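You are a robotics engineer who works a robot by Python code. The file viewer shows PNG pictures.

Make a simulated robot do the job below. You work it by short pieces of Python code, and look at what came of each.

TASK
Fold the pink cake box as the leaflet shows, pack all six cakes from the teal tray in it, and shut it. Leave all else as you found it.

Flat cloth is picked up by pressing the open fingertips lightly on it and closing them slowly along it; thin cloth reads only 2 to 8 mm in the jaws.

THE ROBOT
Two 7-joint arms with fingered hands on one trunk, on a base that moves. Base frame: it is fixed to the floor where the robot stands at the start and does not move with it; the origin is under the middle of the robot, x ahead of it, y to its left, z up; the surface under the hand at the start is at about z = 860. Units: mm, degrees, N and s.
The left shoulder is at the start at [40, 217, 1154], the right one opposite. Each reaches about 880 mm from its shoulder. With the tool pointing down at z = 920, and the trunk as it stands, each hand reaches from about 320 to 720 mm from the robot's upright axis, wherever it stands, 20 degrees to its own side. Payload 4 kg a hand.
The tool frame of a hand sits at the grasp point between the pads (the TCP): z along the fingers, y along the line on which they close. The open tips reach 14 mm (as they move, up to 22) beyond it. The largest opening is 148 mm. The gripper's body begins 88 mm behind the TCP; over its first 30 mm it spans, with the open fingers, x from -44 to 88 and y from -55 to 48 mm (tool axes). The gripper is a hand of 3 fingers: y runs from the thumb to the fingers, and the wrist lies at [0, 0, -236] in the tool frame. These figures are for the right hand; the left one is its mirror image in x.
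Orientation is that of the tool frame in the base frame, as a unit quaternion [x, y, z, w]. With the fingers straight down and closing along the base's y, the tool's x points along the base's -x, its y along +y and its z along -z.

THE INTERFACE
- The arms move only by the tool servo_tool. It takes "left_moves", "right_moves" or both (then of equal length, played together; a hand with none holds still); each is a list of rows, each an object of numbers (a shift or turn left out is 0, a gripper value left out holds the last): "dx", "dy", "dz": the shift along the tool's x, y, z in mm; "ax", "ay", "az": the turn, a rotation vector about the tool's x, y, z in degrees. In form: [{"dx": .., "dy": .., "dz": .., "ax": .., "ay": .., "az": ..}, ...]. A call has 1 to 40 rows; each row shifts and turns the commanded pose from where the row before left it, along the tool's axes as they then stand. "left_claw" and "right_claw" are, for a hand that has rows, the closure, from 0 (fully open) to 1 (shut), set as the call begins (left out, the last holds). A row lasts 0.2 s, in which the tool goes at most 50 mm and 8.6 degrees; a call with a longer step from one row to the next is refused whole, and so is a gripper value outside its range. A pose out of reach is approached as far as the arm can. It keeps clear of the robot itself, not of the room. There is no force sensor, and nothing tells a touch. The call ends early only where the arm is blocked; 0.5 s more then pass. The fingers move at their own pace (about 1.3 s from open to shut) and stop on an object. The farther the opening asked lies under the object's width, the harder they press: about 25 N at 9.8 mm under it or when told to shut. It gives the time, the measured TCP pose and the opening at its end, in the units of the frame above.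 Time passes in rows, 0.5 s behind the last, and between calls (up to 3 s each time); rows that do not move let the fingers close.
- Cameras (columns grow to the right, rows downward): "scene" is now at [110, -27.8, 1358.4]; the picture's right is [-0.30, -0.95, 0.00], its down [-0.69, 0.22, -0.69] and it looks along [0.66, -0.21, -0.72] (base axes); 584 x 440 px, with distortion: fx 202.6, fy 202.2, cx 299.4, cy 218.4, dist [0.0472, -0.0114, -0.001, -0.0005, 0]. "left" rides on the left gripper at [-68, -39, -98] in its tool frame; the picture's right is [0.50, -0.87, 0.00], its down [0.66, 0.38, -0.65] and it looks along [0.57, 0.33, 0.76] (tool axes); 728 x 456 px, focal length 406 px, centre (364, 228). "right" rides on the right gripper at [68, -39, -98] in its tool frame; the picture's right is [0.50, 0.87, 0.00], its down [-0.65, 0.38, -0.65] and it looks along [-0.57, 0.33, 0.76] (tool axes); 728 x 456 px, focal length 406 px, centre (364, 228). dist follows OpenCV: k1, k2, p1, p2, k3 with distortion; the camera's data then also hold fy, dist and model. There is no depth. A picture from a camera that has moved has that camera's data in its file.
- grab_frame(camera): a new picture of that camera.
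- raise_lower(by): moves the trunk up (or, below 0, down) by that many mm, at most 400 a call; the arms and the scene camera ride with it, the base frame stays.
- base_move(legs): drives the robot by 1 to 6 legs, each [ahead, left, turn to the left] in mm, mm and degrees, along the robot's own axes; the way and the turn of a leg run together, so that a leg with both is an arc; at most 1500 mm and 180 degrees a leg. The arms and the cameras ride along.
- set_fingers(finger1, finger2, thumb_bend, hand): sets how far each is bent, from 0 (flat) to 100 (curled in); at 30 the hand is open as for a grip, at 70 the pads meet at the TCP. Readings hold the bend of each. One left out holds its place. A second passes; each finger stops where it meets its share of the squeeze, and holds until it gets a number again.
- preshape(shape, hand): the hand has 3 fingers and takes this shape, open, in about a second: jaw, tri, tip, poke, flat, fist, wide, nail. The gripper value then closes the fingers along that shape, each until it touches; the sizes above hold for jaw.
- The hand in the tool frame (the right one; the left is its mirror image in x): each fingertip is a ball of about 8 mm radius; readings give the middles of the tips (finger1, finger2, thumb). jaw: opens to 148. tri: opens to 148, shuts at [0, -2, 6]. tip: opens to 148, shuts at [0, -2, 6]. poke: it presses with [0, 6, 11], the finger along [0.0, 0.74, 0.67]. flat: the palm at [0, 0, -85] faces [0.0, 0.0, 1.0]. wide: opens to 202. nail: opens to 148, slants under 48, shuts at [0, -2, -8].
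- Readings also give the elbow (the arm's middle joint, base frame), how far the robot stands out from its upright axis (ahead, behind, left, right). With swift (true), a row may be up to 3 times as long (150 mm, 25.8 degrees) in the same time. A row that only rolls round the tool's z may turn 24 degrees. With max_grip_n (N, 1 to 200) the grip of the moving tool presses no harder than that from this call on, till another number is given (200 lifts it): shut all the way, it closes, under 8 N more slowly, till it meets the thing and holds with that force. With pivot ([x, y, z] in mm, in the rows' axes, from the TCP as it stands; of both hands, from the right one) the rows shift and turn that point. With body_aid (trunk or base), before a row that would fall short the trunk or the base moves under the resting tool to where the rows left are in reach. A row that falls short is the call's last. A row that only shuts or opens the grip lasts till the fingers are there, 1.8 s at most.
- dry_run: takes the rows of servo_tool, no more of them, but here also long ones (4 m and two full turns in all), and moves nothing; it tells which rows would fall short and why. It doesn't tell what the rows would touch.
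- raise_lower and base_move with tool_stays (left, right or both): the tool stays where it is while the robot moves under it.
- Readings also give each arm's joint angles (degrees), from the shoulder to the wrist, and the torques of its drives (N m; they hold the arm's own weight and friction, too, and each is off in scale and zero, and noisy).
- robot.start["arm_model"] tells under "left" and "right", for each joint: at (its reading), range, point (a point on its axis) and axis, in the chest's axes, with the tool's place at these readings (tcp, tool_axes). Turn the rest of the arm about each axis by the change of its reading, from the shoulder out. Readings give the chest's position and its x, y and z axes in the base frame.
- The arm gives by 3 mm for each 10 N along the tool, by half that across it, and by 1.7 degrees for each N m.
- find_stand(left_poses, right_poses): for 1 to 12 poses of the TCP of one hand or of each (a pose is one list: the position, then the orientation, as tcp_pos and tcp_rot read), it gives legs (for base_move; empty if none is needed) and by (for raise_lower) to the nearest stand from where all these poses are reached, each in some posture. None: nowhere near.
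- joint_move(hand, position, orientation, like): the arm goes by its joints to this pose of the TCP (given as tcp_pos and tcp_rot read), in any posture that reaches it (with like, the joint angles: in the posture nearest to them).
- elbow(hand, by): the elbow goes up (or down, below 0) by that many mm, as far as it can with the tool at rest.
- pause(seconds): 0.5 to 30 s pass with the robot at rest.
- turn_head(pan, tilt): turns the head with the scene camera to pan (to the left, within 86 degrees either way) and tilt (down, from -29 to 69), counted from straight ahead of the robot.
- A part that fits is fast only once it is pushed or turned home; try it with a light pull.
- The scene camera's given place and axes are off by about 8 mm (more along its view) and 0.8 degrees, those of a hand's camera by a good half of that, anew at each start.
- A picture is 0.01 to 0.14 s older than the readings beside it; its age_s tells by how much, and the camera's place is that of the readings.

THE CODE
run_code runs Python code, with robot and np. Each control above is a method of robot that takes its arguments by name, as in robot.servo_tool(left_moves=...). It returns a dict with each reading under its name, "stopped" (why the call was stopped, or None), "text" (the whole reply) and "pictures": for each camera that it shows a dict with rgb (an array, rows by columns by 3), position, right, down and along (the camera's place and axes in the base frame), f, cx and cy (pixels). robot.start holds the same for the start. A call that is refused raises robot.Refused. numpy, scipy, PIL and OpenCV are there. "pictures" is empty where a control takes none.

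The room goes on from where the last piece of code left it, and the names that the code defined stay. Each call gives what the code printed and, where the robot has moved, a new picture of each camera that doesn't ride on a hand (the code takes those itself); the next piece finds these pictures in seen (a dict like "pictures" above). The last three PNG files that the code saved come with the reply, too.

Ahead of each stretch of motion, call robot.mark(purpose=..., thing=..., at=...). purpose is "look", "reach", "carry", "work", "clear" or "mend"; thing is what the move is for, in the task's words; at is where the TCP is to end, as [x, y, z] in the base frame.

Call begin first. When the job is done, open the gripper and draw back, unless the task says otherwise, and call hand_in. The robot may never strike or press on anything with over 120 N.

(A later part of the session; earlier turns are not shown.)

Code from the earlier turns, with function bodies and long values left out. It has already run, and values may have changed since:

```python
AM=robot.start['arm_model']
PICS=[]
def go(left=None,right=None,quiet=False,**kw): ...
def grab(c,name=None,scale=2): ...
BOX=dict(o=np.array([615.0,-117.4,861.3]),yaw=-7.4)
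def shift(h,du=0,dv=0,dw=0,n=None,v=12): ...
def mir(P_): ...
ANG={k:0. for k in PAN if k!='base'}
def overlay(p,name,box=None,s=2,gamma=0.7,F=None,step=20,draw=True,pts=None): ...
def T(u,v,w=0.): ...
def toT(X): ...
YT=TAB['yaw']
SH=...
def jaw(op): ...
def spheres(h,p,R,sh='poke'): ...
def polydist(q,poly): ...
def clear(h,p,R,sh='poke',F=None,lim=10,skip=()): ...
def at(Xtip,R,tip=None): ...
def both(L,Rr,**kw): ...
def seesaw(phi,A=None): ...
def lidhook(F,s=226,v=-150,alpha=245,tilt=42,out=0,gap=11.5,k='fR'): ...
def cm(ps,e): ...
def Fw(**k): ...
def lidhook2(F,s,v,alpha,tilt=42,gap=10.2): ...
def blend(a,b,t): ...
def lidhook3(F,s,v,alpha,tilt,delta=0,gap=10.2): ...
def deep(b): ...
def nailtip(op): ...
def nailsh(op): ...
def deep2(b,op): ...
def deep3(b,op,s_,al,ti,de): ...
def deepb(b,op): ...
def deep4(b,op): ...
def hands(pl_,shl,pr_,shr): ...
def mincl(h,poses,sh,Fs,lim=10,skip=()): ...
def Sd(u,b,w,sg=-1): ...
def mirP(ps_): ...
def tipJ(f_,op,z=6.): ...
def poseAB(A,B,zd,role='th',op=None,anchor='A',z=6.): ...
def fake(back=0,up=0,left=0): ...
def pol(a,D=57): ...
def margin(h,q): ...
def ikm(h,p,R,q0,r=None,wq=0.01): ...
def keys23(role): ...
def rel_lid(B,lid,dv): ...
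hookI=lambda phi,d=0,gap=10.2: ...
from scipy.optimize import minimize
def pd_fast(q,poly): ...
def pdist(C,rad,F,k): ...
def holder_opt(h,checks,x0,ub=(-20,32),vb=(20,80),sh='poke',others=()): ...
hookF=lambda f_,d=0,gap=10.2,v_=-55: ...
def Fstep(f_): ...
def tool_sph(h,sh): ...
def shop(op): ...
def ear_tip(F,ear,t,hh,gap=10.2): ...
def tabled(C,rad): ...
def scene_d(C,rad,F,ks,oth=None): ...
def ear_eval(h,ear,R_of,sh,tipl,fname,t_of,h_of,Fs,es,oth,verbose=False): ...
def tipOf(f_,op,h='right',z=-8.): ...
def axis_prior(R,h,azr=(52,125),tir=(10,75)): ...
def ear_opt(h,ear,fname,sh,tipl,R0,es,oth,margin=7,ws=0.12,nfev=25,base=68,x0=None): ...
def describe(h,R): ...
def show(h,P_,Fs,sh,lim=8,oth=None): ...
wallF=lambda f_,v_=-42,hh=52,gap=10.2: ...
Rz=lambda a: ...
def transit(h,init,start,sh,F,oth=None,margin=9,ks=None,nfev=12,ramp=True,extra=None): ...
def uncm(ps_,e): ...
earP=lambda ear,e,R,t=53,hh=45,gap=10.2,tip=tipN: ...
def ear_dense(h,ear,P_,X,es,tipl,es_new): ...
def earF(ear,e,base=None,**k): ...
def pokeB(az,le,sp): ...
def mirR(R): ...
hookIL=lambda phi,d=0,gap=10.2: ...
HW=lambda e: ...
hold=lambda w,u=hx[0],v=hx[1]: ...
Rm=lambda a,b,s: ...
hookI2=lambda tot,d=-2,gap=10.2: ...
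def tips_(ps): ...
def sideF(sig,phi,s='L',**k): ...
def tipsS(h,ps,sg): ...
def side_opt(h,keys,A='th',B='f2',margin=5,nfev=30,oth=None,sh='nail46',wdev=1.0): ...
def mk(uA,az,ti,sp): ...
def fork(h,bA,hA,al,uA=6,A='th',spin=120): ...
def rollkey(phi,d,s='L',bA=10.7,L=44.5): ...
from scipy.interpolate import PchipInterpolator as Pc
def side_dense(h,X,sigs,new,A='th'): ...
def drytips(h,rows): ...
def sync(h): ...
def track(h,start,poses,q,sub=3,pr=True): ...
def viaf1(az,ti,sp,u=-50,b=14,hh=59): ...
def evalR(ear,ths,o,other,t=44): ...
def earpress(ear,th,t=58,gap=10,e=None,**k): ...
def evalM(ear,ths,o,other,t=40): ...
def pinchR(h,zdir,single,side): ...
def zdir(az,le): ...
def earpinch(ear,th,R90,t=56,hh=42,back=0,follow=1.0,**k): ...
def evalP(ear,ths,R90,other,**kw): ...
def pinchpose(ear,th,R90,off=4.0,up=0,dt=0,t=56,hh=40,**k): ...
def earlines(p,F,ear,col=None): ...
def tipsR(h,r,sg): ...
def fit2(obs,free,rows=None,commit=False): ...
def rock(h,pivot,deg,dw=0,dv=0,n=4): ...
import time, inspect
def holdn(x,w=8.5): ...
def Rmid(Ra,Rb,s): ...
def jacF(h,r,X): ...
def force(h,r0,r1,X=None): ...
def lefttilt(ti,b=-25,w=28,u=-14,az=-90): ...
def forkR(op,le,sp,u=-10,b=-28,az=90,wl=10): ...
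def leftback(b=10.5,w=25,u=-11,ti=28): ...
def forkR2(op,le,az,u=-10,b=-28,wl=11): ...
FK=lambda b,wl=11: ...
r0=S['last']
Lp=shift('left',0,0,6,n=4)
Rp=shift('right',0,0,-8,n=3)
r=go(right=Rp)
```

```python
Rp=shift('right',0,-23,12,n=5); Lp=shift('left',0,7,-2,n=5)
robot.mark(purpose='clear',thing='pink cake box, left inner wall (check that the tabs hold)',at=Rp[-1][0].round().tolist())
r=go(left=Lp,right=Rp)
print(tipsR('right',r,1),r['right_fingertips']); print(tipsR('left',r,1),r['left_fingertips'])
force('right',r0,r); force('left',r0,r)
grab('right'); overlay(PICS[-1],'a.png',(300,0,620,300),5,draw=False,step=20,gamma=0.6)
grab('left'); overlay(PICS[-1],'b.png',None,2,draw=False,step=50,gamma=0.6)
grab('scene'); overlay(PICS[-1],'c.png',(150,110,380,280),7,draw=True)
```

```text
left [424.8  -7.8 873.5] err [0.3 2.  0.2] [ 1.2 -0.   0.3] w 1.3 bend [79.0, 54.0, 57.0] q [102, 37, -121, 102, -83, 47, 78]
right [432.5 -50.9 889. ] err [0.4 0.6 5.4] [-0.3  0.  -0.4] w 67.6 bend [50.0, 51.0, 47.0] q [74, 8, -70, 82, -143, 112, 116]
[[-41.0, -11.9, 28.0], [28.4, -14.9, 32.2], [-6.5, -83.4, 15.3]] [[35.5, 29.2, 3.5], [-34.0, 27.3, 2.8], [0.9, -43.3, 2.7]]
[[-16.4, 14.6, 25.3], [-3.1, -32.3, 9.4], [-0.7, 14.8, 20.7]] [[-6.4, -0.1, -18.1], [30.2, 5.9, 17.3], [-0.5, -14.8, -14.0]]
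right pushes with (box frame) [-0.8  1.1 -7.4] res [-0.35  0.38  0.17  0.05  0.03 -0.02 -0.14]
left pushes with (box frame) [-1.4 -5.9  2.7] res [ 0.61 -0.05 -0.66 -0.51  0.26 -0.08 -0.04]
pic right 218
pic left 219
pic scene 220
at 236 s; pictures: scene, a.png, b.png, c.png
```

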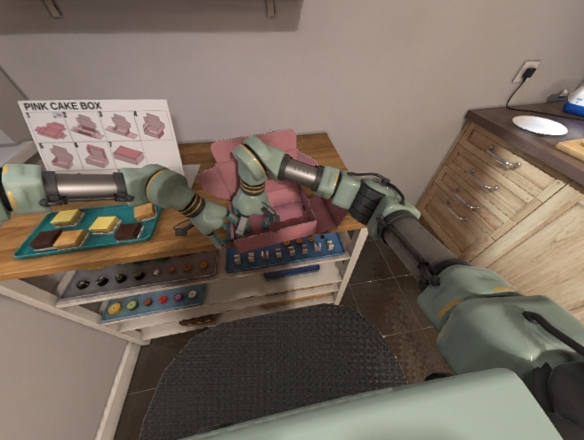

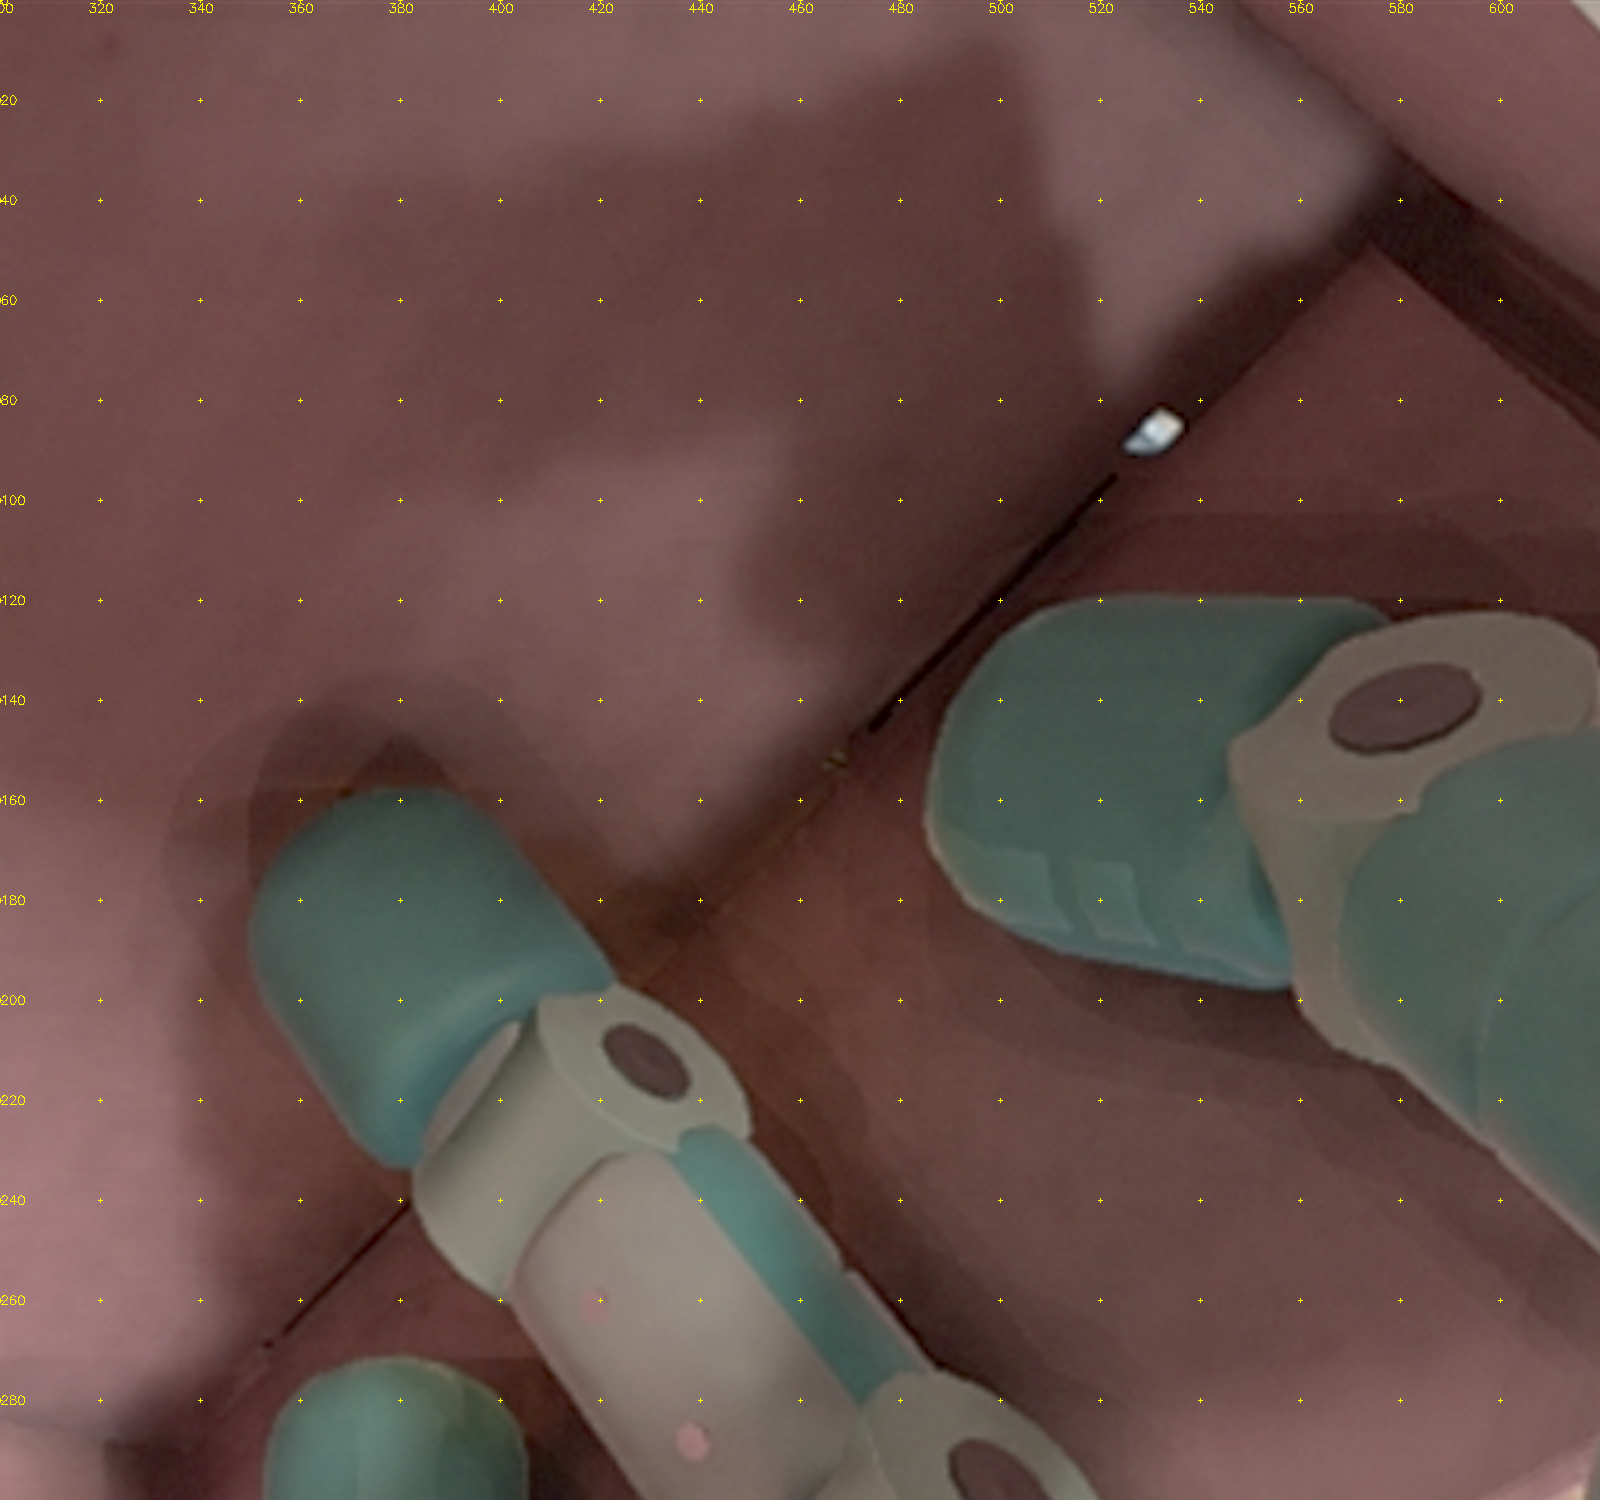

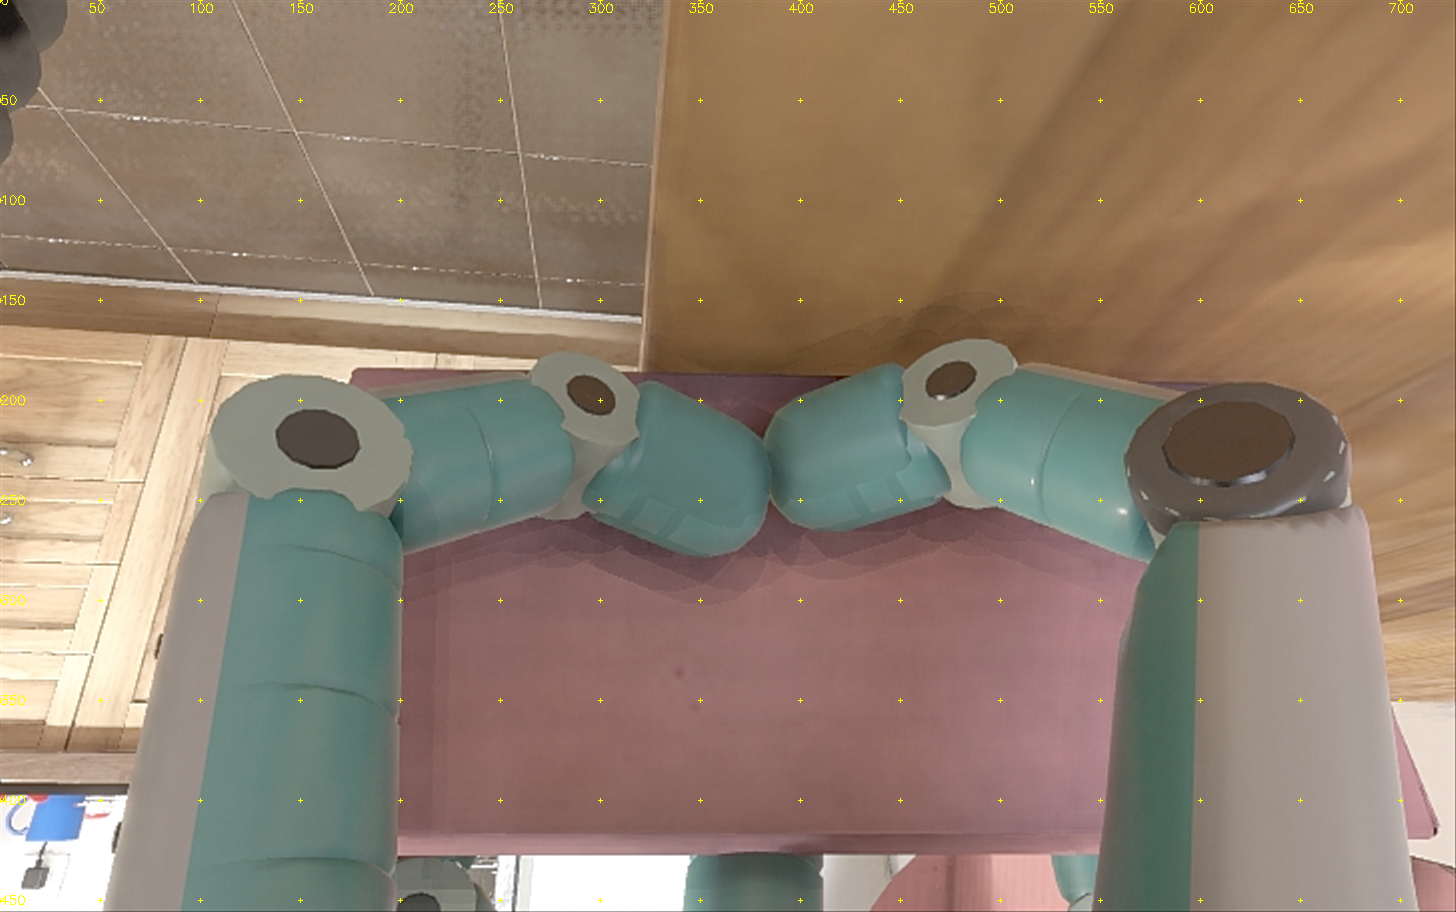

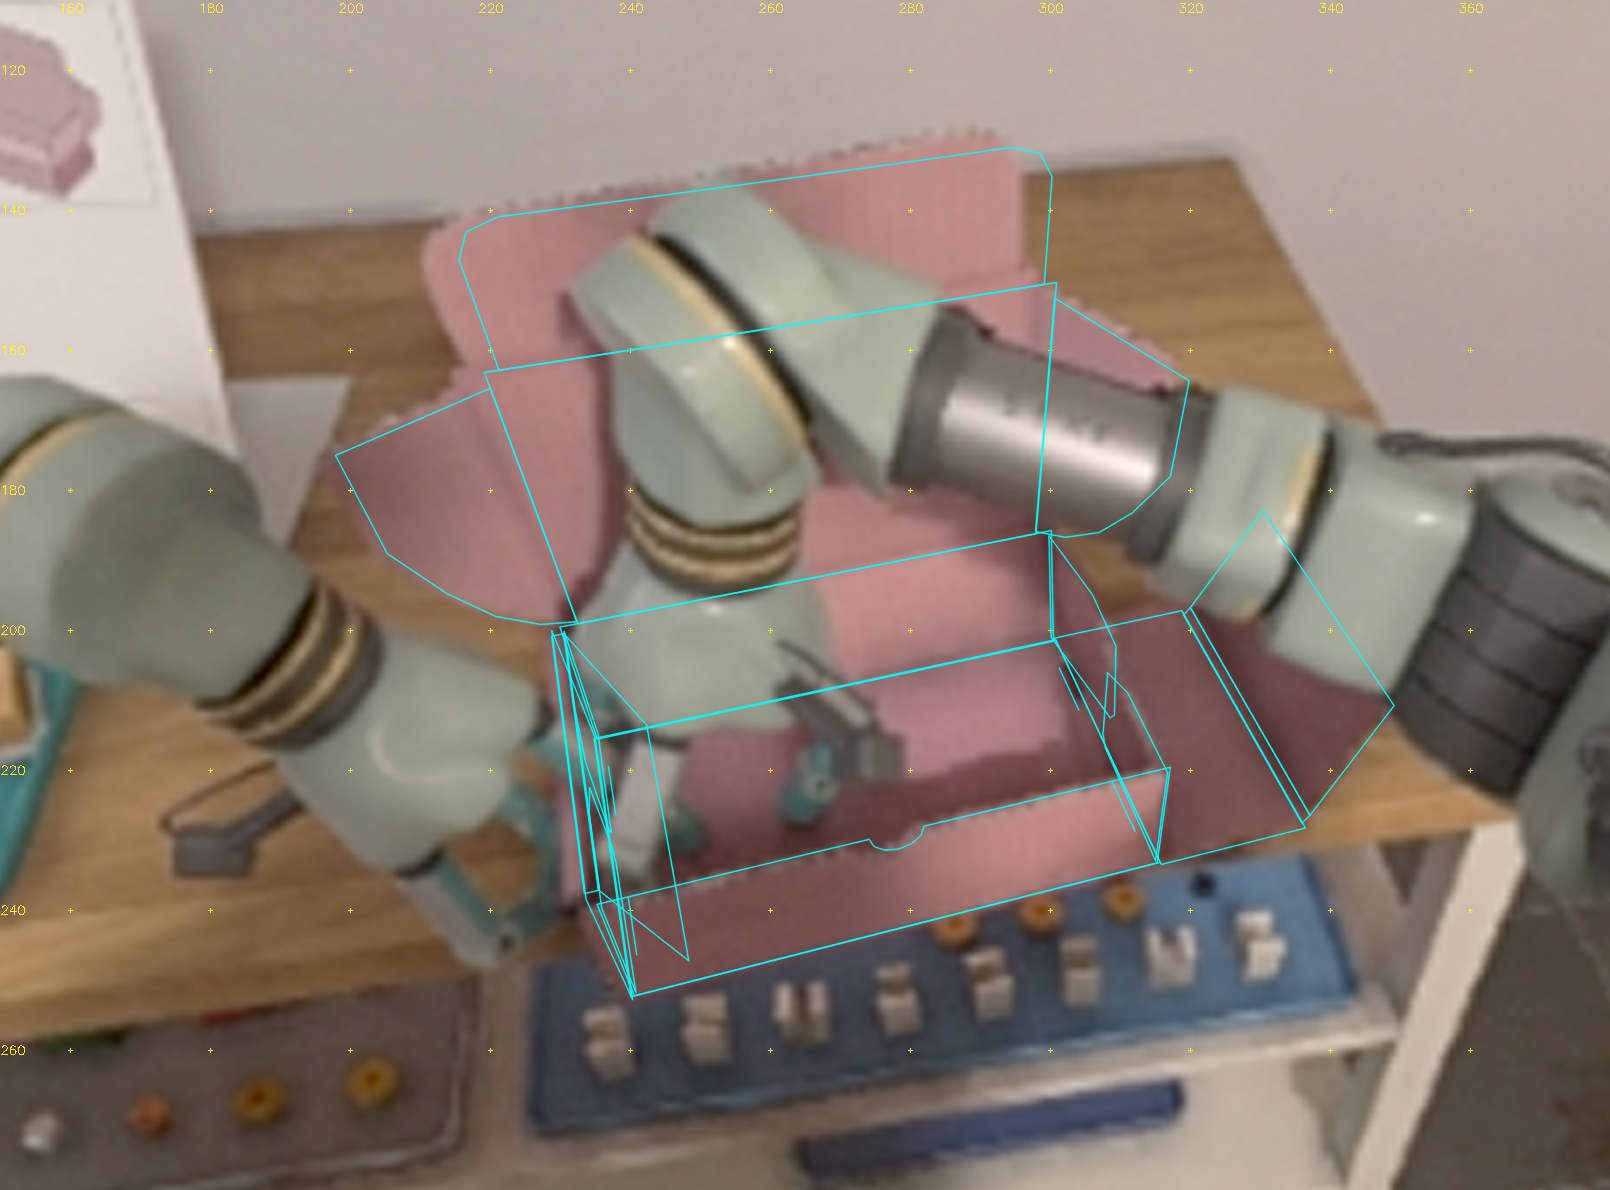

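```python
Rp=shift('right',0,-22,4,n=4)
robot.mark(purpose='clear',thing='pink cake box, left inner wall (check that the tabs hold)',at=Rp[-1][0].round().tolist())
r=go(right=Rp)
print(tipsR('right',r,1),r['right_fingertips']); print(tipsR('left',r,1),r['left_fingertips'])
grab('right'); overlay(PICS[-1],'a.png',(340,20,660,320),5,draw=False,step=20,gamma=0.6)
grab('left'); overlay(PICS[-1],'b.png',None,2,draw=False,step=50,gamma=0.6)
grab('scene'); overlay(PICS[-1],'c.png',(150,110,380,280),7,draw=True)
```

```text
left [424.2  -9.2 873.5] err [-0.3  0.6  0.2] [ 1.1 -0.1  0.1] w 0.9 bend [78.0, 55.0, 58.0] q [102, 37, -121, 102, -83, 47, 78]
right [431.8 -72.4 890.8] err [-0.4  1.1  3.2] [-0.3 -0.1 -0.2] w 64.8 bend [52.0, 53.0, 49.0] q [74, 10, -70, 85, -142, 113, 115]
[[-42.3, -41.1, 27.9], [30.0, -42.2, 32.9], [-7.3, -99.7, 19.1]] [[35.9, 21.5, 3.6], [-36.5, 21.2, 2.9], [1.0, -37.8, 1.9]]
[[-17.3, 12.6, 25.5], [-4.3, -30.9, 9.5], [-1.6, 13.6, 21.8]] [[-6.0, 0.5, -18.0], [27.8, 5.1, 16.0], [-0.3, -14.4, -15.1]]
pic right 221
pic left 222
pic scene 223
at 238 s; pictures: scene, a.png, b.png, c.png
```

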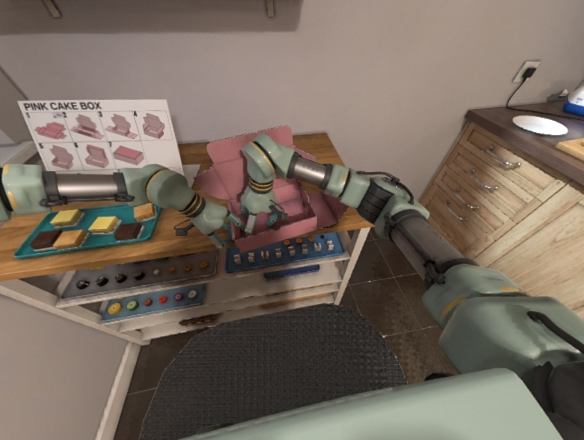

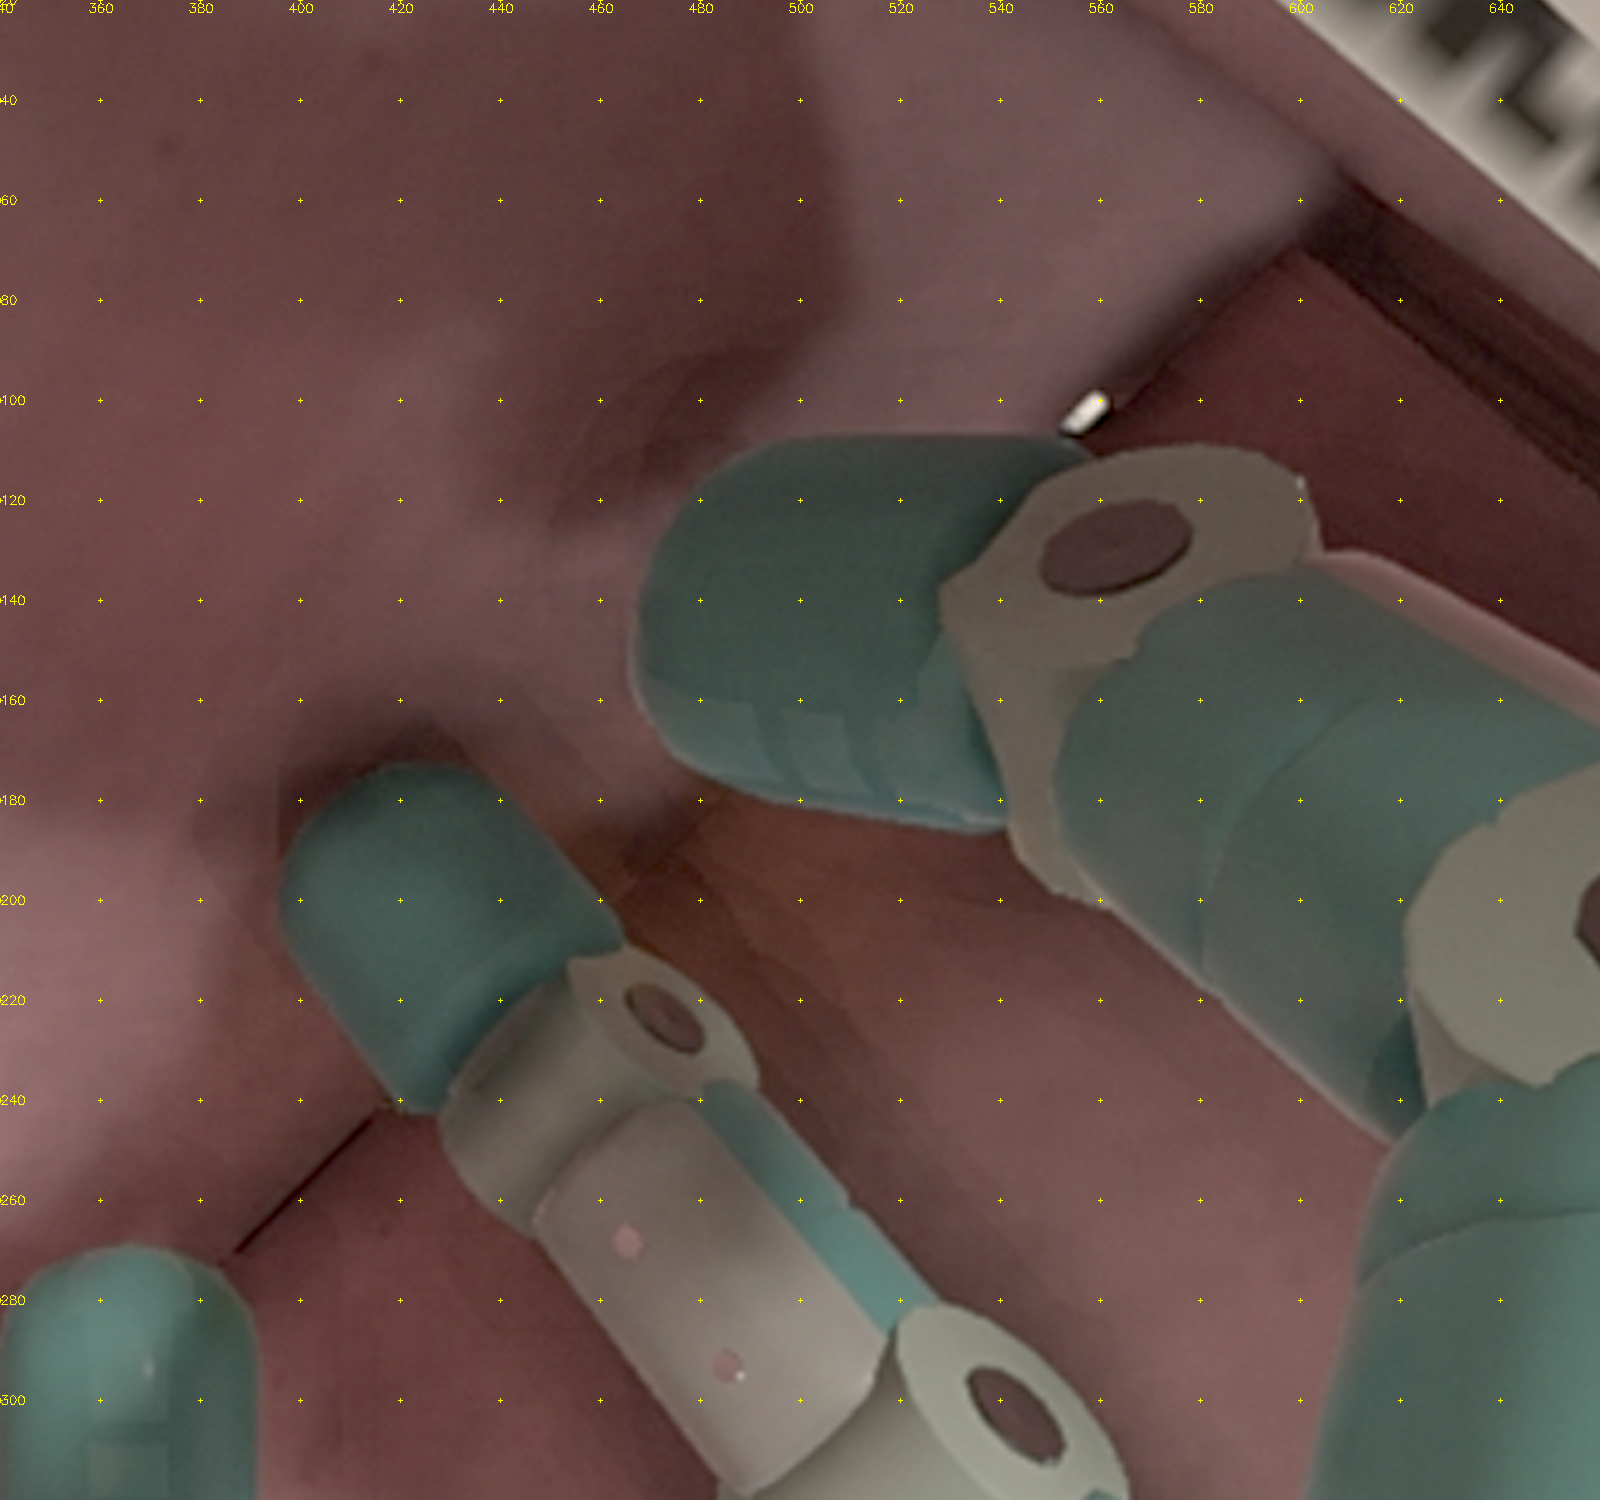

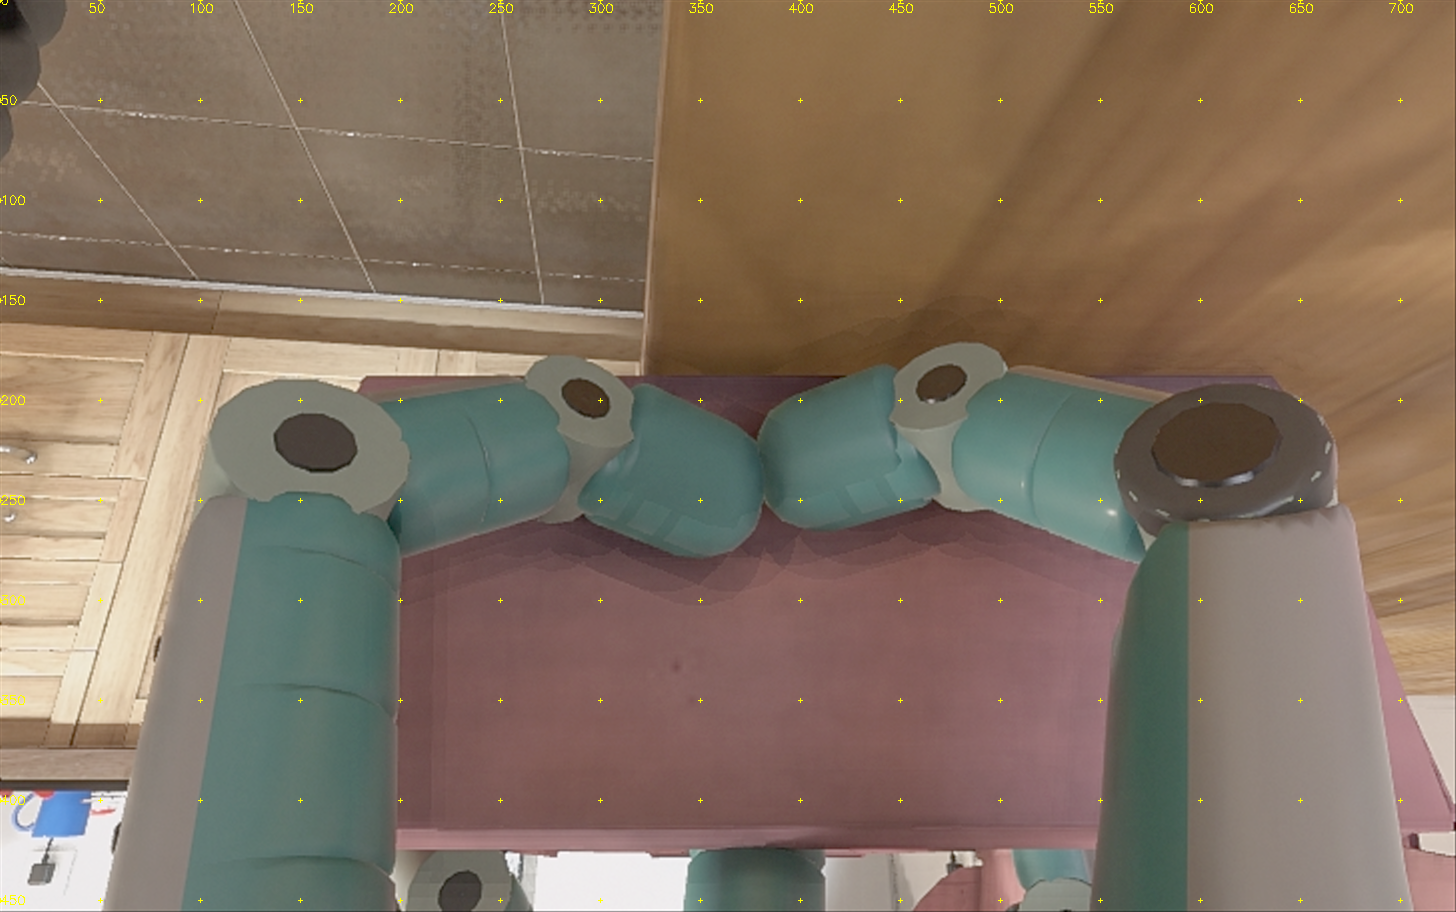

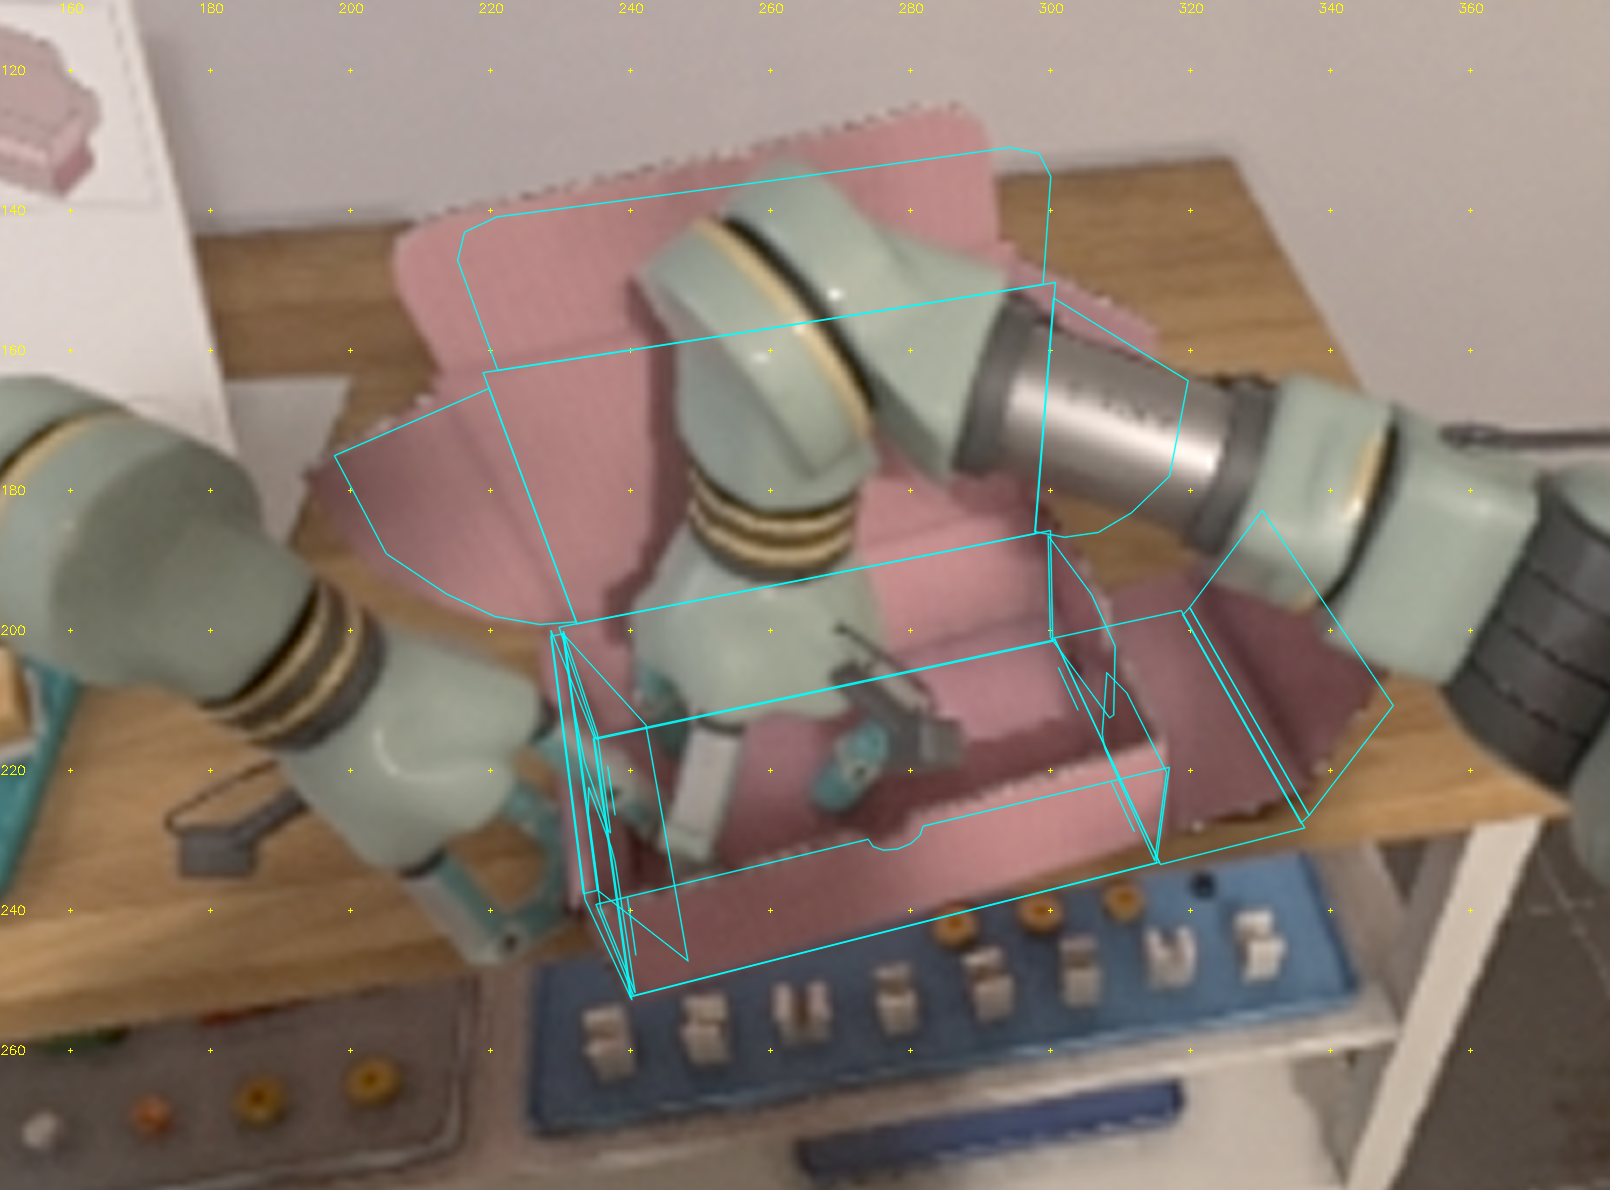

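```python
print(toT(BOX['o']).round(1),YT,{h:AM[h]['range'] for h in AM}['right'])
BOX_old=dict(o=BOX['o'].copy(),yaw=BOX['yaw'])
BOX['o']=T(-124,20,0); BOX['yaw']=YT
ANG.update(oL=89,sL=88,iL=92,F=88,B=87)
ch_up=np.array([(15.5,-8),(25,-17),(32,-47),(21,-92)],float); ch_th=np.array([(-31,-8),(-50,-17),(-64,-47),(-42,-92)],float)
def chain2(ch,thb,thw,tilt):
    t=np.radians(tilt); ey=np.array([-np.cos(t),np.sin(t)]); ez=np.array([-np.sin(t),-np.cos(t)])
    P_=np.array([thb,thw])+np.outer(ch[:,0]+31,ey)+np.outer(ch[:,1]+8,ez)
    return np.vstack([P_[i]+np.linspace(0,1,6)[:,None]*(P_[i+1]-P_[i]) for i in range(3)])
def poly2(sg,s,i):
    a=np.radians([sg,sg+s,sg+s+i]); return np.vstack([[0,-0.4],np.array([0,-0.4])+np.cumsum(np.array([70,5.5,69])[:,None]*np.c_[np.cos(a),np.sin(a)],0)])
def sdist(Q,Pl):
    best=np.full(len(Q),1e3); sg=np.ones(len(Q))
    for a,b in zip(Pl[:-1],Pl[1:]):
        d=b-a; t=np.clip((Q-a)@d/(d@d),0,1); v=Q-(a+t[:,None]*d); n=np.linalg.norm(v,axis=1); cr=d[0]*v[:,1]-d[1]*v[:,0]
        m=n<best-1e-6; best[m]=n[m]; sg[m]=np.where((cr[m]>0)&(n[m]<12)&(t[m]<1),-1,1)
    return best*sg
def simD(path,ko=1.0,verbose=True):
    rest=np.array([0,51,10.]); x=rest.copy(); out=[]
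    for thb,thw,ti in path:
        Q=np.vstack([chain2(ch_up,thb,thw,ti),chain2(ch_th,thb,thw,ti)])
        def E(x):
            r_=np.maximum(rest,0.57*(x-19)); e=0
            for j in range(3):
                th0=rest[j]/0.57+19; k=ko if j==0 else 1
                e+=k*(0.5*(x[j]-rest[j])**2 if x[j]<th0 else 0.5*(th0-rest[j])**2+(th0-rest[j])*(x[j]-th0)+0.215*(x[j]-th0)**2)
            pen=np.maximum(9.8-sdist(Q,poly2(*x)),0); return e+2000*(pen[:18].max()**2+pen[18:].max()**2)+500*min(x[0],0)**2
        x=minimize(E,x,method='Nelder-Mead',options=dict(xatol=0.05,fatol=0.05,maxfev=900,initial_simplex=x+np.vstack([np.zeros(3),np.eye(3)*2]))).x; rest=np.maximum(rest,0.57*(x-19))
        d=sdist(Q,poly2(*x))-9.8; out.append(x.copy())
        if verbose: print(np.round([thb,thw,ti]).astype(int).tolist(),'sig,s,i',x.round().astype(int).tolist(),'tot',round(x.sum()),'gap up/th',d[:18].min().round(1),d[18:].min().round(1),'end',poly2(*x)[-1].round().tolist(),'low',(Q[:,1].min()-8.5+1.7).round(1))
    return out
KEY=np.array([(150,15,40),(125,15,40),(108,16,43),(92,20,52),(74,24,63),(55,30,71),(40,42,68),(26,52,62),(12.3,58,54)])
def dense(K,n): s=np.r_[0,np.cumsum(np.linalg.norm(np.diff(K,axis=0)*[1,1,0.8],axis=1))]; return Pc(s,K,axis=0)(np.linspace(0,s[-1],n))
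pd_=dense(KEY,61)
for ko in (1,1.6):
    o_=simD(pd_,ko,False); print('ko',ko)
    for a,x in list(zip(pd_,o_))[::4]:
        Q=np.vstack([chain2(ch_up,*a),chain2(ch_th,*a)]); d=sdist(Q,poly2(*x))-9.8
        print(a.round().astype(int).tolist(),x.round().astype(int).tolist(),'tot',round(x.sum()),'gap',d[:18].min().round(1),d[18:].min().round(1),'end',poly2(*x)[-1].round().tolist(),'low',(Q[:,1].min()-8.5+1.7).round(1))
```

```text
[-174.8  -29.8    0. ] -7.3 [[-66.0, 170.0], [-23.0, 147.0], [-147.0, 147.0], [2.0, 144.0], [-164.0, 164.0], [-164.0, 164.0], [-172.0, 172.0]]
ko 1
[150, 15, 40] [0, 51, 10] tot 62 gap 0.0 52.9 end [106.0, 65.0] low 2.9
[140, 15, 40] [3, 53, 12] tot 69 gap -0.0 50.1 end [98.0, 73.0] low 2.9
[129, 15, 40] [7, 56, 14] tot 77 gap -0.0 45.7 end [87.0, 80.0] low 2.9
[119, 15, 40] [11, 59, 17] tot 87 gap -0.0 38.7 end [74.0, 87.0] low 2.9
[109, 16, 43] [16, 63, 20] tot 99 gap -0.0 31.5 end [58.0, 92.0] low 2.8
[99, 18, 47] [16, 69, 26] tot 111 gap -0.0 22.2 end [44.0, 89.0] low 3.2
[90, 20, 53] [14, 72, 29] tot 115 gap -0.0 12.4 end [39.0, 84.0] low 3.8
[81, 22, 59] [14, 74, 31] tot 119 gap -0.0 3.4 end [35.0, 82.0] low 3.9
[72, 24, 64] [25, 73, 29] tot 126 gap -0.0 -0.0 end [22.0, 90.0] low 4.6
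[63, 27, 69] [32, 72, 28] tot 131 gap -0.0 -0.0 end [12.0, 94.0] low 3.5
[54, 31, 71] [39, 71, 27] tot 138 gap -0.0 -0.0 end [1.0, 95.0] low 5.5
[46, 37, 70] [49, 68, 24] tot 142 gap -0.0 -0.0 end [-11.0, 100.0] low 13.1
[38, 44, 67] [59, 63, 20] tot 143 gap -0.0 -0.0 end [-22.0, 106.0] low 21.7
[30, 50, 64] [69, 58, 15] tot 142 gap -0.0 -0.0 end [-33.0, 112.0] low 30.0
[21, 54, 59] [79, 53, 11] tot 143 gap -0.0 -0.0 end [-44.0, 114.0] low 35.9
[12, 58, 54] [88, 51, 10] tot 148 gap 2.0 -0.0 end [-60.0, 109.0] low 41.1
ko 1.6
[150, 15, 40] [0, 51, 11] tot 62 gap 0.0 52.9 end [106.0, 65.0] low 2.9
[140, 15, 40] [3, 54, 13] tot 69 gap -0.0 49.9 end [97.0, 72.0] low 2.9
[129, 15, 40] [6, 57, 15] tot 78 gap -0.0 45.3 end [87.0, 79.0] low 2.9
[119, 15, 40] [8, 61, 19] tot 88 gap -0.0 37.9 end [73.0, 83.0] low 2.9
[109, 16, 43] [10, 67, 24] tot 100 gap -0.0 28.8 end [58.0, 85.0] low 2.8
[99, 18, 47] [9, 72, 28] tot 109 gap -0.0 19.7 end [47.0, 81.0] low 3.2
[90, 20, 53] [9, 74, 31] tot 114 gap -0.0 11.2 end [42.0, 79.0] low 3.8
[81, 22, 59] [9, 76, 32] tot 117 gap -0.0 3.5 end [38.0, 77.0] low 3.9
[72, 24, 64] [0, 82, 34] tot 116 gap 0.0 -0.0 end [40.0, 67.0] low 4.6
[63, 27, 69] [0, 89, 45] tot 134 gap 18.0 -0.0 end [22.0, 55.0] low 3.5
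[54, 31, 71] [0, 104, 49] tot 153 gap 38.7 -0.1 end [7.0, 36.0] low 5.5
[46, 37, 70] [0, 92, 56] tot 147 gap 32.5 -0.0 end [12.0, 42.0] low 13.1
[38, 44, 67] [0, 88, 55] tot 143 gap 31.1 -0.0 end [15.0, 46.0] low 21.7
[30, 50, 64] [0, 87, 54] tot 142 gap 34.4 -0.0 end [16.0, 48.0] low 30.0
[21, 54, 59] [4, 87, 55] tot 146 gap 38.7 -0.0 end [13.0, 48.0] low 35.9
[12, 58, 54] [2, 85, 58] tot 146 gap 46.6 -0.0 end [13.0, 47.0] low 41.1
at 238 s; pictures: none, as the robot has not moved
```

```python
def chains(op):
    f=np.array(nailsh(op)['f'],float); 
    if op<46:
        f0=np.array(SH['nail0']['f'],float); f1_=np.array(nailsh(46)['f'],float); f=f0+(f1_-f0)*op/46
    return f*[0.5,1],f*[-1,1]
def hand2(thb,thw,tilt,op):
    up,th=chains(op); t=np.radians(tilt); ey=np.array([-np.cos(t),np.sin(t)]); ez=np.array([-np.sin(t),-np.cos(t)]); out=[]
    for ch in (up,th):
        P_=np.array([thb,thw])+np.outer(ch[:,0]-th[0,0],ey)+np.outer(ch[:,1]-th[0,1],ez)
        out.append(np.vstack([P_[0]+np.linspace(0,1,4)[:,None]*(P_[1]-P_[0]),P_[1]+np.linspace(0,1,7)[1:,None]*(P_[2]-P_[1]),P_[2]+np.linspace(0,1,7)[1:,None]*(P_[3]-P_[2])]))
    return np.vstack(out)
def simF(K,mu=0.8,mub=0.4,ko=1.0,N=5000,x0=(0,51,10.),rest0=None,show=16,floor=False):
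    Pth=dense(K,N); x=np.array(x0,float); rest=x.copy() if rest0 is None else np.array(rest0,float); RAD=9.8
    mus=np.array(([mu]*3+[mub]*13)*2); br=np.zeros(32); Qp=hand2(*Pth[0]); tp=Pth[0][2]; dx=np.zeros(3); log=[]; kn=1.0
    for n,a in enumerate(Pth):
        Q=hand2(*a); dQ=Q-Qp; dth=-np.radians(a[2]-tp); Qp=Q; tp=a[2]
        Pl=poly2(*x); A=Pl[:-1]; D=np.diff(Pl,axis=0); t=np.clip(((Q[:,None]-A)*D).sum(2)/(D*D).sum(1),0,1); C=A+t[...,None]*D; V=Q[:,None]-C; dist=np.linalg.norm(V,axis=2)
        j=dist.argmin(1); ii=np.arange(32); C=C[ii,j]; d=dist[ii,j]; nr=V[ii,j]/d[:,None]; act=d<RAD; br[~act]=0
        M=-np.array([ko,1,1])*(x-rest); Kk=np.diag([ko,1,1.]); 
        for i in np.where(act)[0]:
            n_=nr[i]; t_=np.array([-n_[1],n_[0]]); r_=C[i]-Pl[:3]; J=np.radians(1)*np.c_[-r_[:,1],r_[:,0]]*(np.arange(3)<=j[i])[:,None]
            Fn=kn*(RAD-d[i]); vf=dQ[i]+dth*(-RAD)*t_
            br[i]+=kn*((vf-dx@J)@t_); br[i]=np.clip(br[i],-mus[i]*Fn,mus[i]*Fn)
            M+=J@(-Fn*n_+br[i]*t_)*57.3; Kk+=57.3*kn*(J@J.T)
        if x[0]<0: M[0]-=200*x[0]; Kk[0,0]+=200
        dx=np.clip(0.5*np.linalg.solve(Kk+np.eye(3)*1.0,M),-0.4,0.4); x=x+dx; rest=np.maximum(rest,0.57*(x-19))
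        log.append(np.r_[a,x,d[:16].min()-RAD,d[16:].min()-RAD,Q[:,1].min()-8.5+1.7,Pl[-1]])
    log=np.array(log)
    if show:
        for l in log[np.linspace(0,N-1,show).astype(int)]: print(l[:4].round().astype(int).tolist(),'sig,s,i',l[4:7].round().astype(int).tolist(),'tot',round(l[4:7].sum()),'gap',l[7:9].round(1).tolist(),'low',round(l[9],1),'end',l[10:].round().tolist())
    return log
def dense(K,n): 
    K=np.array(K,float); s=np.r_[0,np.cumsum(np.linalg.norm(np.diff(K,axis=0)*[1,1,0.8,0.5][:K.shape[1]],axis=1))]; return Pc(s,K,axis=0)(np.linspace(0,s[-1],n))
KEY=[(150,15,42,20),(120,15,42,20),(100,16,43,20),(86,23,50,20),(74,32,60,20),(60,42,66,20),(44,52,66,20),(27,57,60,32),(12.3,58,52,46)]
t0=time.time()
for mu,mub,ko in ((0.8,0.4,1),(0.45,0.3,1.4)):
    print(mu,mub,ko); lg=simF(KEY,mu,mub,ko,N=3000)
print(time.time()-t0)
```

```text
0.8 0.4 1
[150, 15, 42, 20] sig,s,i [0, 51, 10] tot 61 gap [17.6, 51.7] low 1.8 end [107.0, 64.0]
[140, 15, 42, 20] sig,s,i [0, 51, 10] tot 61 gap [8.2, 42.6] low 1.8 end [107.0, 64.0]
[129, 15, 42, 20] sig,s,i [0, 52, 11] tot 62 gap [-0.1, 34.1] low 1.8 end [106.0, 65.0]
[119, 15, 42, 20] sig,s,i [1, 56, 15] tot 71 gap [-0.2, 30.1] low 1.8 end [95.0, 70.0]
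[108, 15, 42, 20] sig,s,i [2, 61, 19] tot 83 gap [-0.3, 24.5] low 2.0 end [81.0, 76.0]
[98, 16, 43, 20] sig,s,i [4, 68, 24] tot 96 gap [-0.4, 17.1] low 2.7 end [64.0, 78.0]
[89, 21, 48, 20] sig,s,i [10, 72, 27] tot 109 gap [-0.8, 9.9] low 5.7 end [47.0, 83.0]
[81, 26, 54, 20] sig,s,i [18, 73, 27] tot 118 gap [-0.9, 4.8] low 9.0 end [34.0, 88.0]
[74, 32, 60, 20] sig,s,i [26, 71, 25] tot 122 gap [-0.9, 1.2] low 12.4 end [26.0, 94.0]
[66, 38, 65, 20] sig,s,i [34, 69, 24] tot 127 gap [-0.9, -2.1] low 14.3 end [15.0, 99.0]
[57, 44, 66, 20] sig,s,i [44, 67, 22] tot 133 gap [-1.0, -1.6] low 18.9 end [1.0, 104.0]
[48, 50, 66, 20] sig,s,i [53, 64, 20] tot 137 gap [-0.9, -1.2] low 24.9 end [-11.0, 107.0]
[39, 54, 65, 22] sig,s,i [62, 62, 18] tot 142 gap [-0.8, -0.9] low 29.8 end [-24.0, 109.0]
[30, 57, 61, 29] sig,s,i [71, 58, 15] tot 143 gap [-0.4, -0.3] low 37.1 end [-35.0, 112.0]
[21, 58, 57, 37] sig,s,i [79, 55, 13] tot 146 gap [-0.2, -0.6] low 39.6 end [-47.0, 111.0]
[12, 58, 52, 46] sig,s,i [87, 51, 10] tot 148 gap [-0.1, -0.9] low 41.8 end [-59.0, 109.0]
0.45 0.3 1.4
[150, 15, 42, 20] sig,s,i [0, 51, 10] tot 61 gap [17.6, 51.7] low 1.8 end [107.0, 64.0]
[140, 15, 42, 20] sig,s,i [0, 51, 10] tot 61 gap [8.2, 42.6] low 1.8 end [107.0, 64.0]
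[129, 15, 42, 20] sig,s,i [0, 52, 10] tot 62 gap [-0.1, 34.1] low 1.8 end [106.0, 65.0]
[119, 15, 42, 20] sig,s,i [1, 56, 14] tot 71 gap [-0.2, 30.1] low 1.8 end [95.0, 71.0]
[108, 15, 42, 20] sig,s,i [3, 61, 19] tot 83 gap [-0.3, 24.6] low 2.0 end [81.0, 77.0]
[98, 16, 43, 20] sig,s,i [5, 68, 24] tot 96 gap [-0.4, 17.1] low 2.7 end [64.0, 79.0]
[89, 21, 48, 20] sig,s,i [11, 72, 27] tot 109 gap [-0.8, 10.0] low 5.7 end [46.0, 84.0]
[81, 26, 54, 20] sig,s,i [19, 73, 27] tot 118 gap [-0.9, 5.2] low 9.0 end [34.0, 88.0]
[74, 32, 60, 20] sig,s,i [27, 71, 25] tot 122 gap [-0.9, 1.5] low 12.4 end [25.0, 95.0]
[66, 38, 65, 20] sig,s,i [35, 69, 23] tot 127 gap [-0.9, -1.4] low 14.3 end [15.0, 100.0]
[57, 44, 66, 20] sig,s,i [44, 67, 22] tot 133 gap [-1.0, -1.2] low 18.9 end [1.0, 104.0]
[48, 50, 66, 20] sig,s,i [53, 64, 20] tot 137 gap [-0.9, -1.0] low 24.9 end [-11.0, 108.0]
[39, 54, 65, 22] sig,s,i [62, 62, 18] tot 142 gap [-0.8, -0.8] low 29.8 end [-24.0, 109.0]
[30, 57, 61, 29] sig,s,i [70, 58, 15] tot 143 gap [-0.4, -0.7] low 37.1 end [-35.0, 111.0]
[21, 58, 57, 37] sig,s,i [78, 55, 13] tot 146 gap [-0.2, -1.0] low 39.6 end [-47.0, 111.0]
[12, 58, 52, 46] sig,s,i [86, 52, 11] tot 149 gap [-0.1, -1.3] low 41.8 end [-59.0, 109.0]
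6.086670875549316
at 238 s; pictures: none, as the robot has not moved
```

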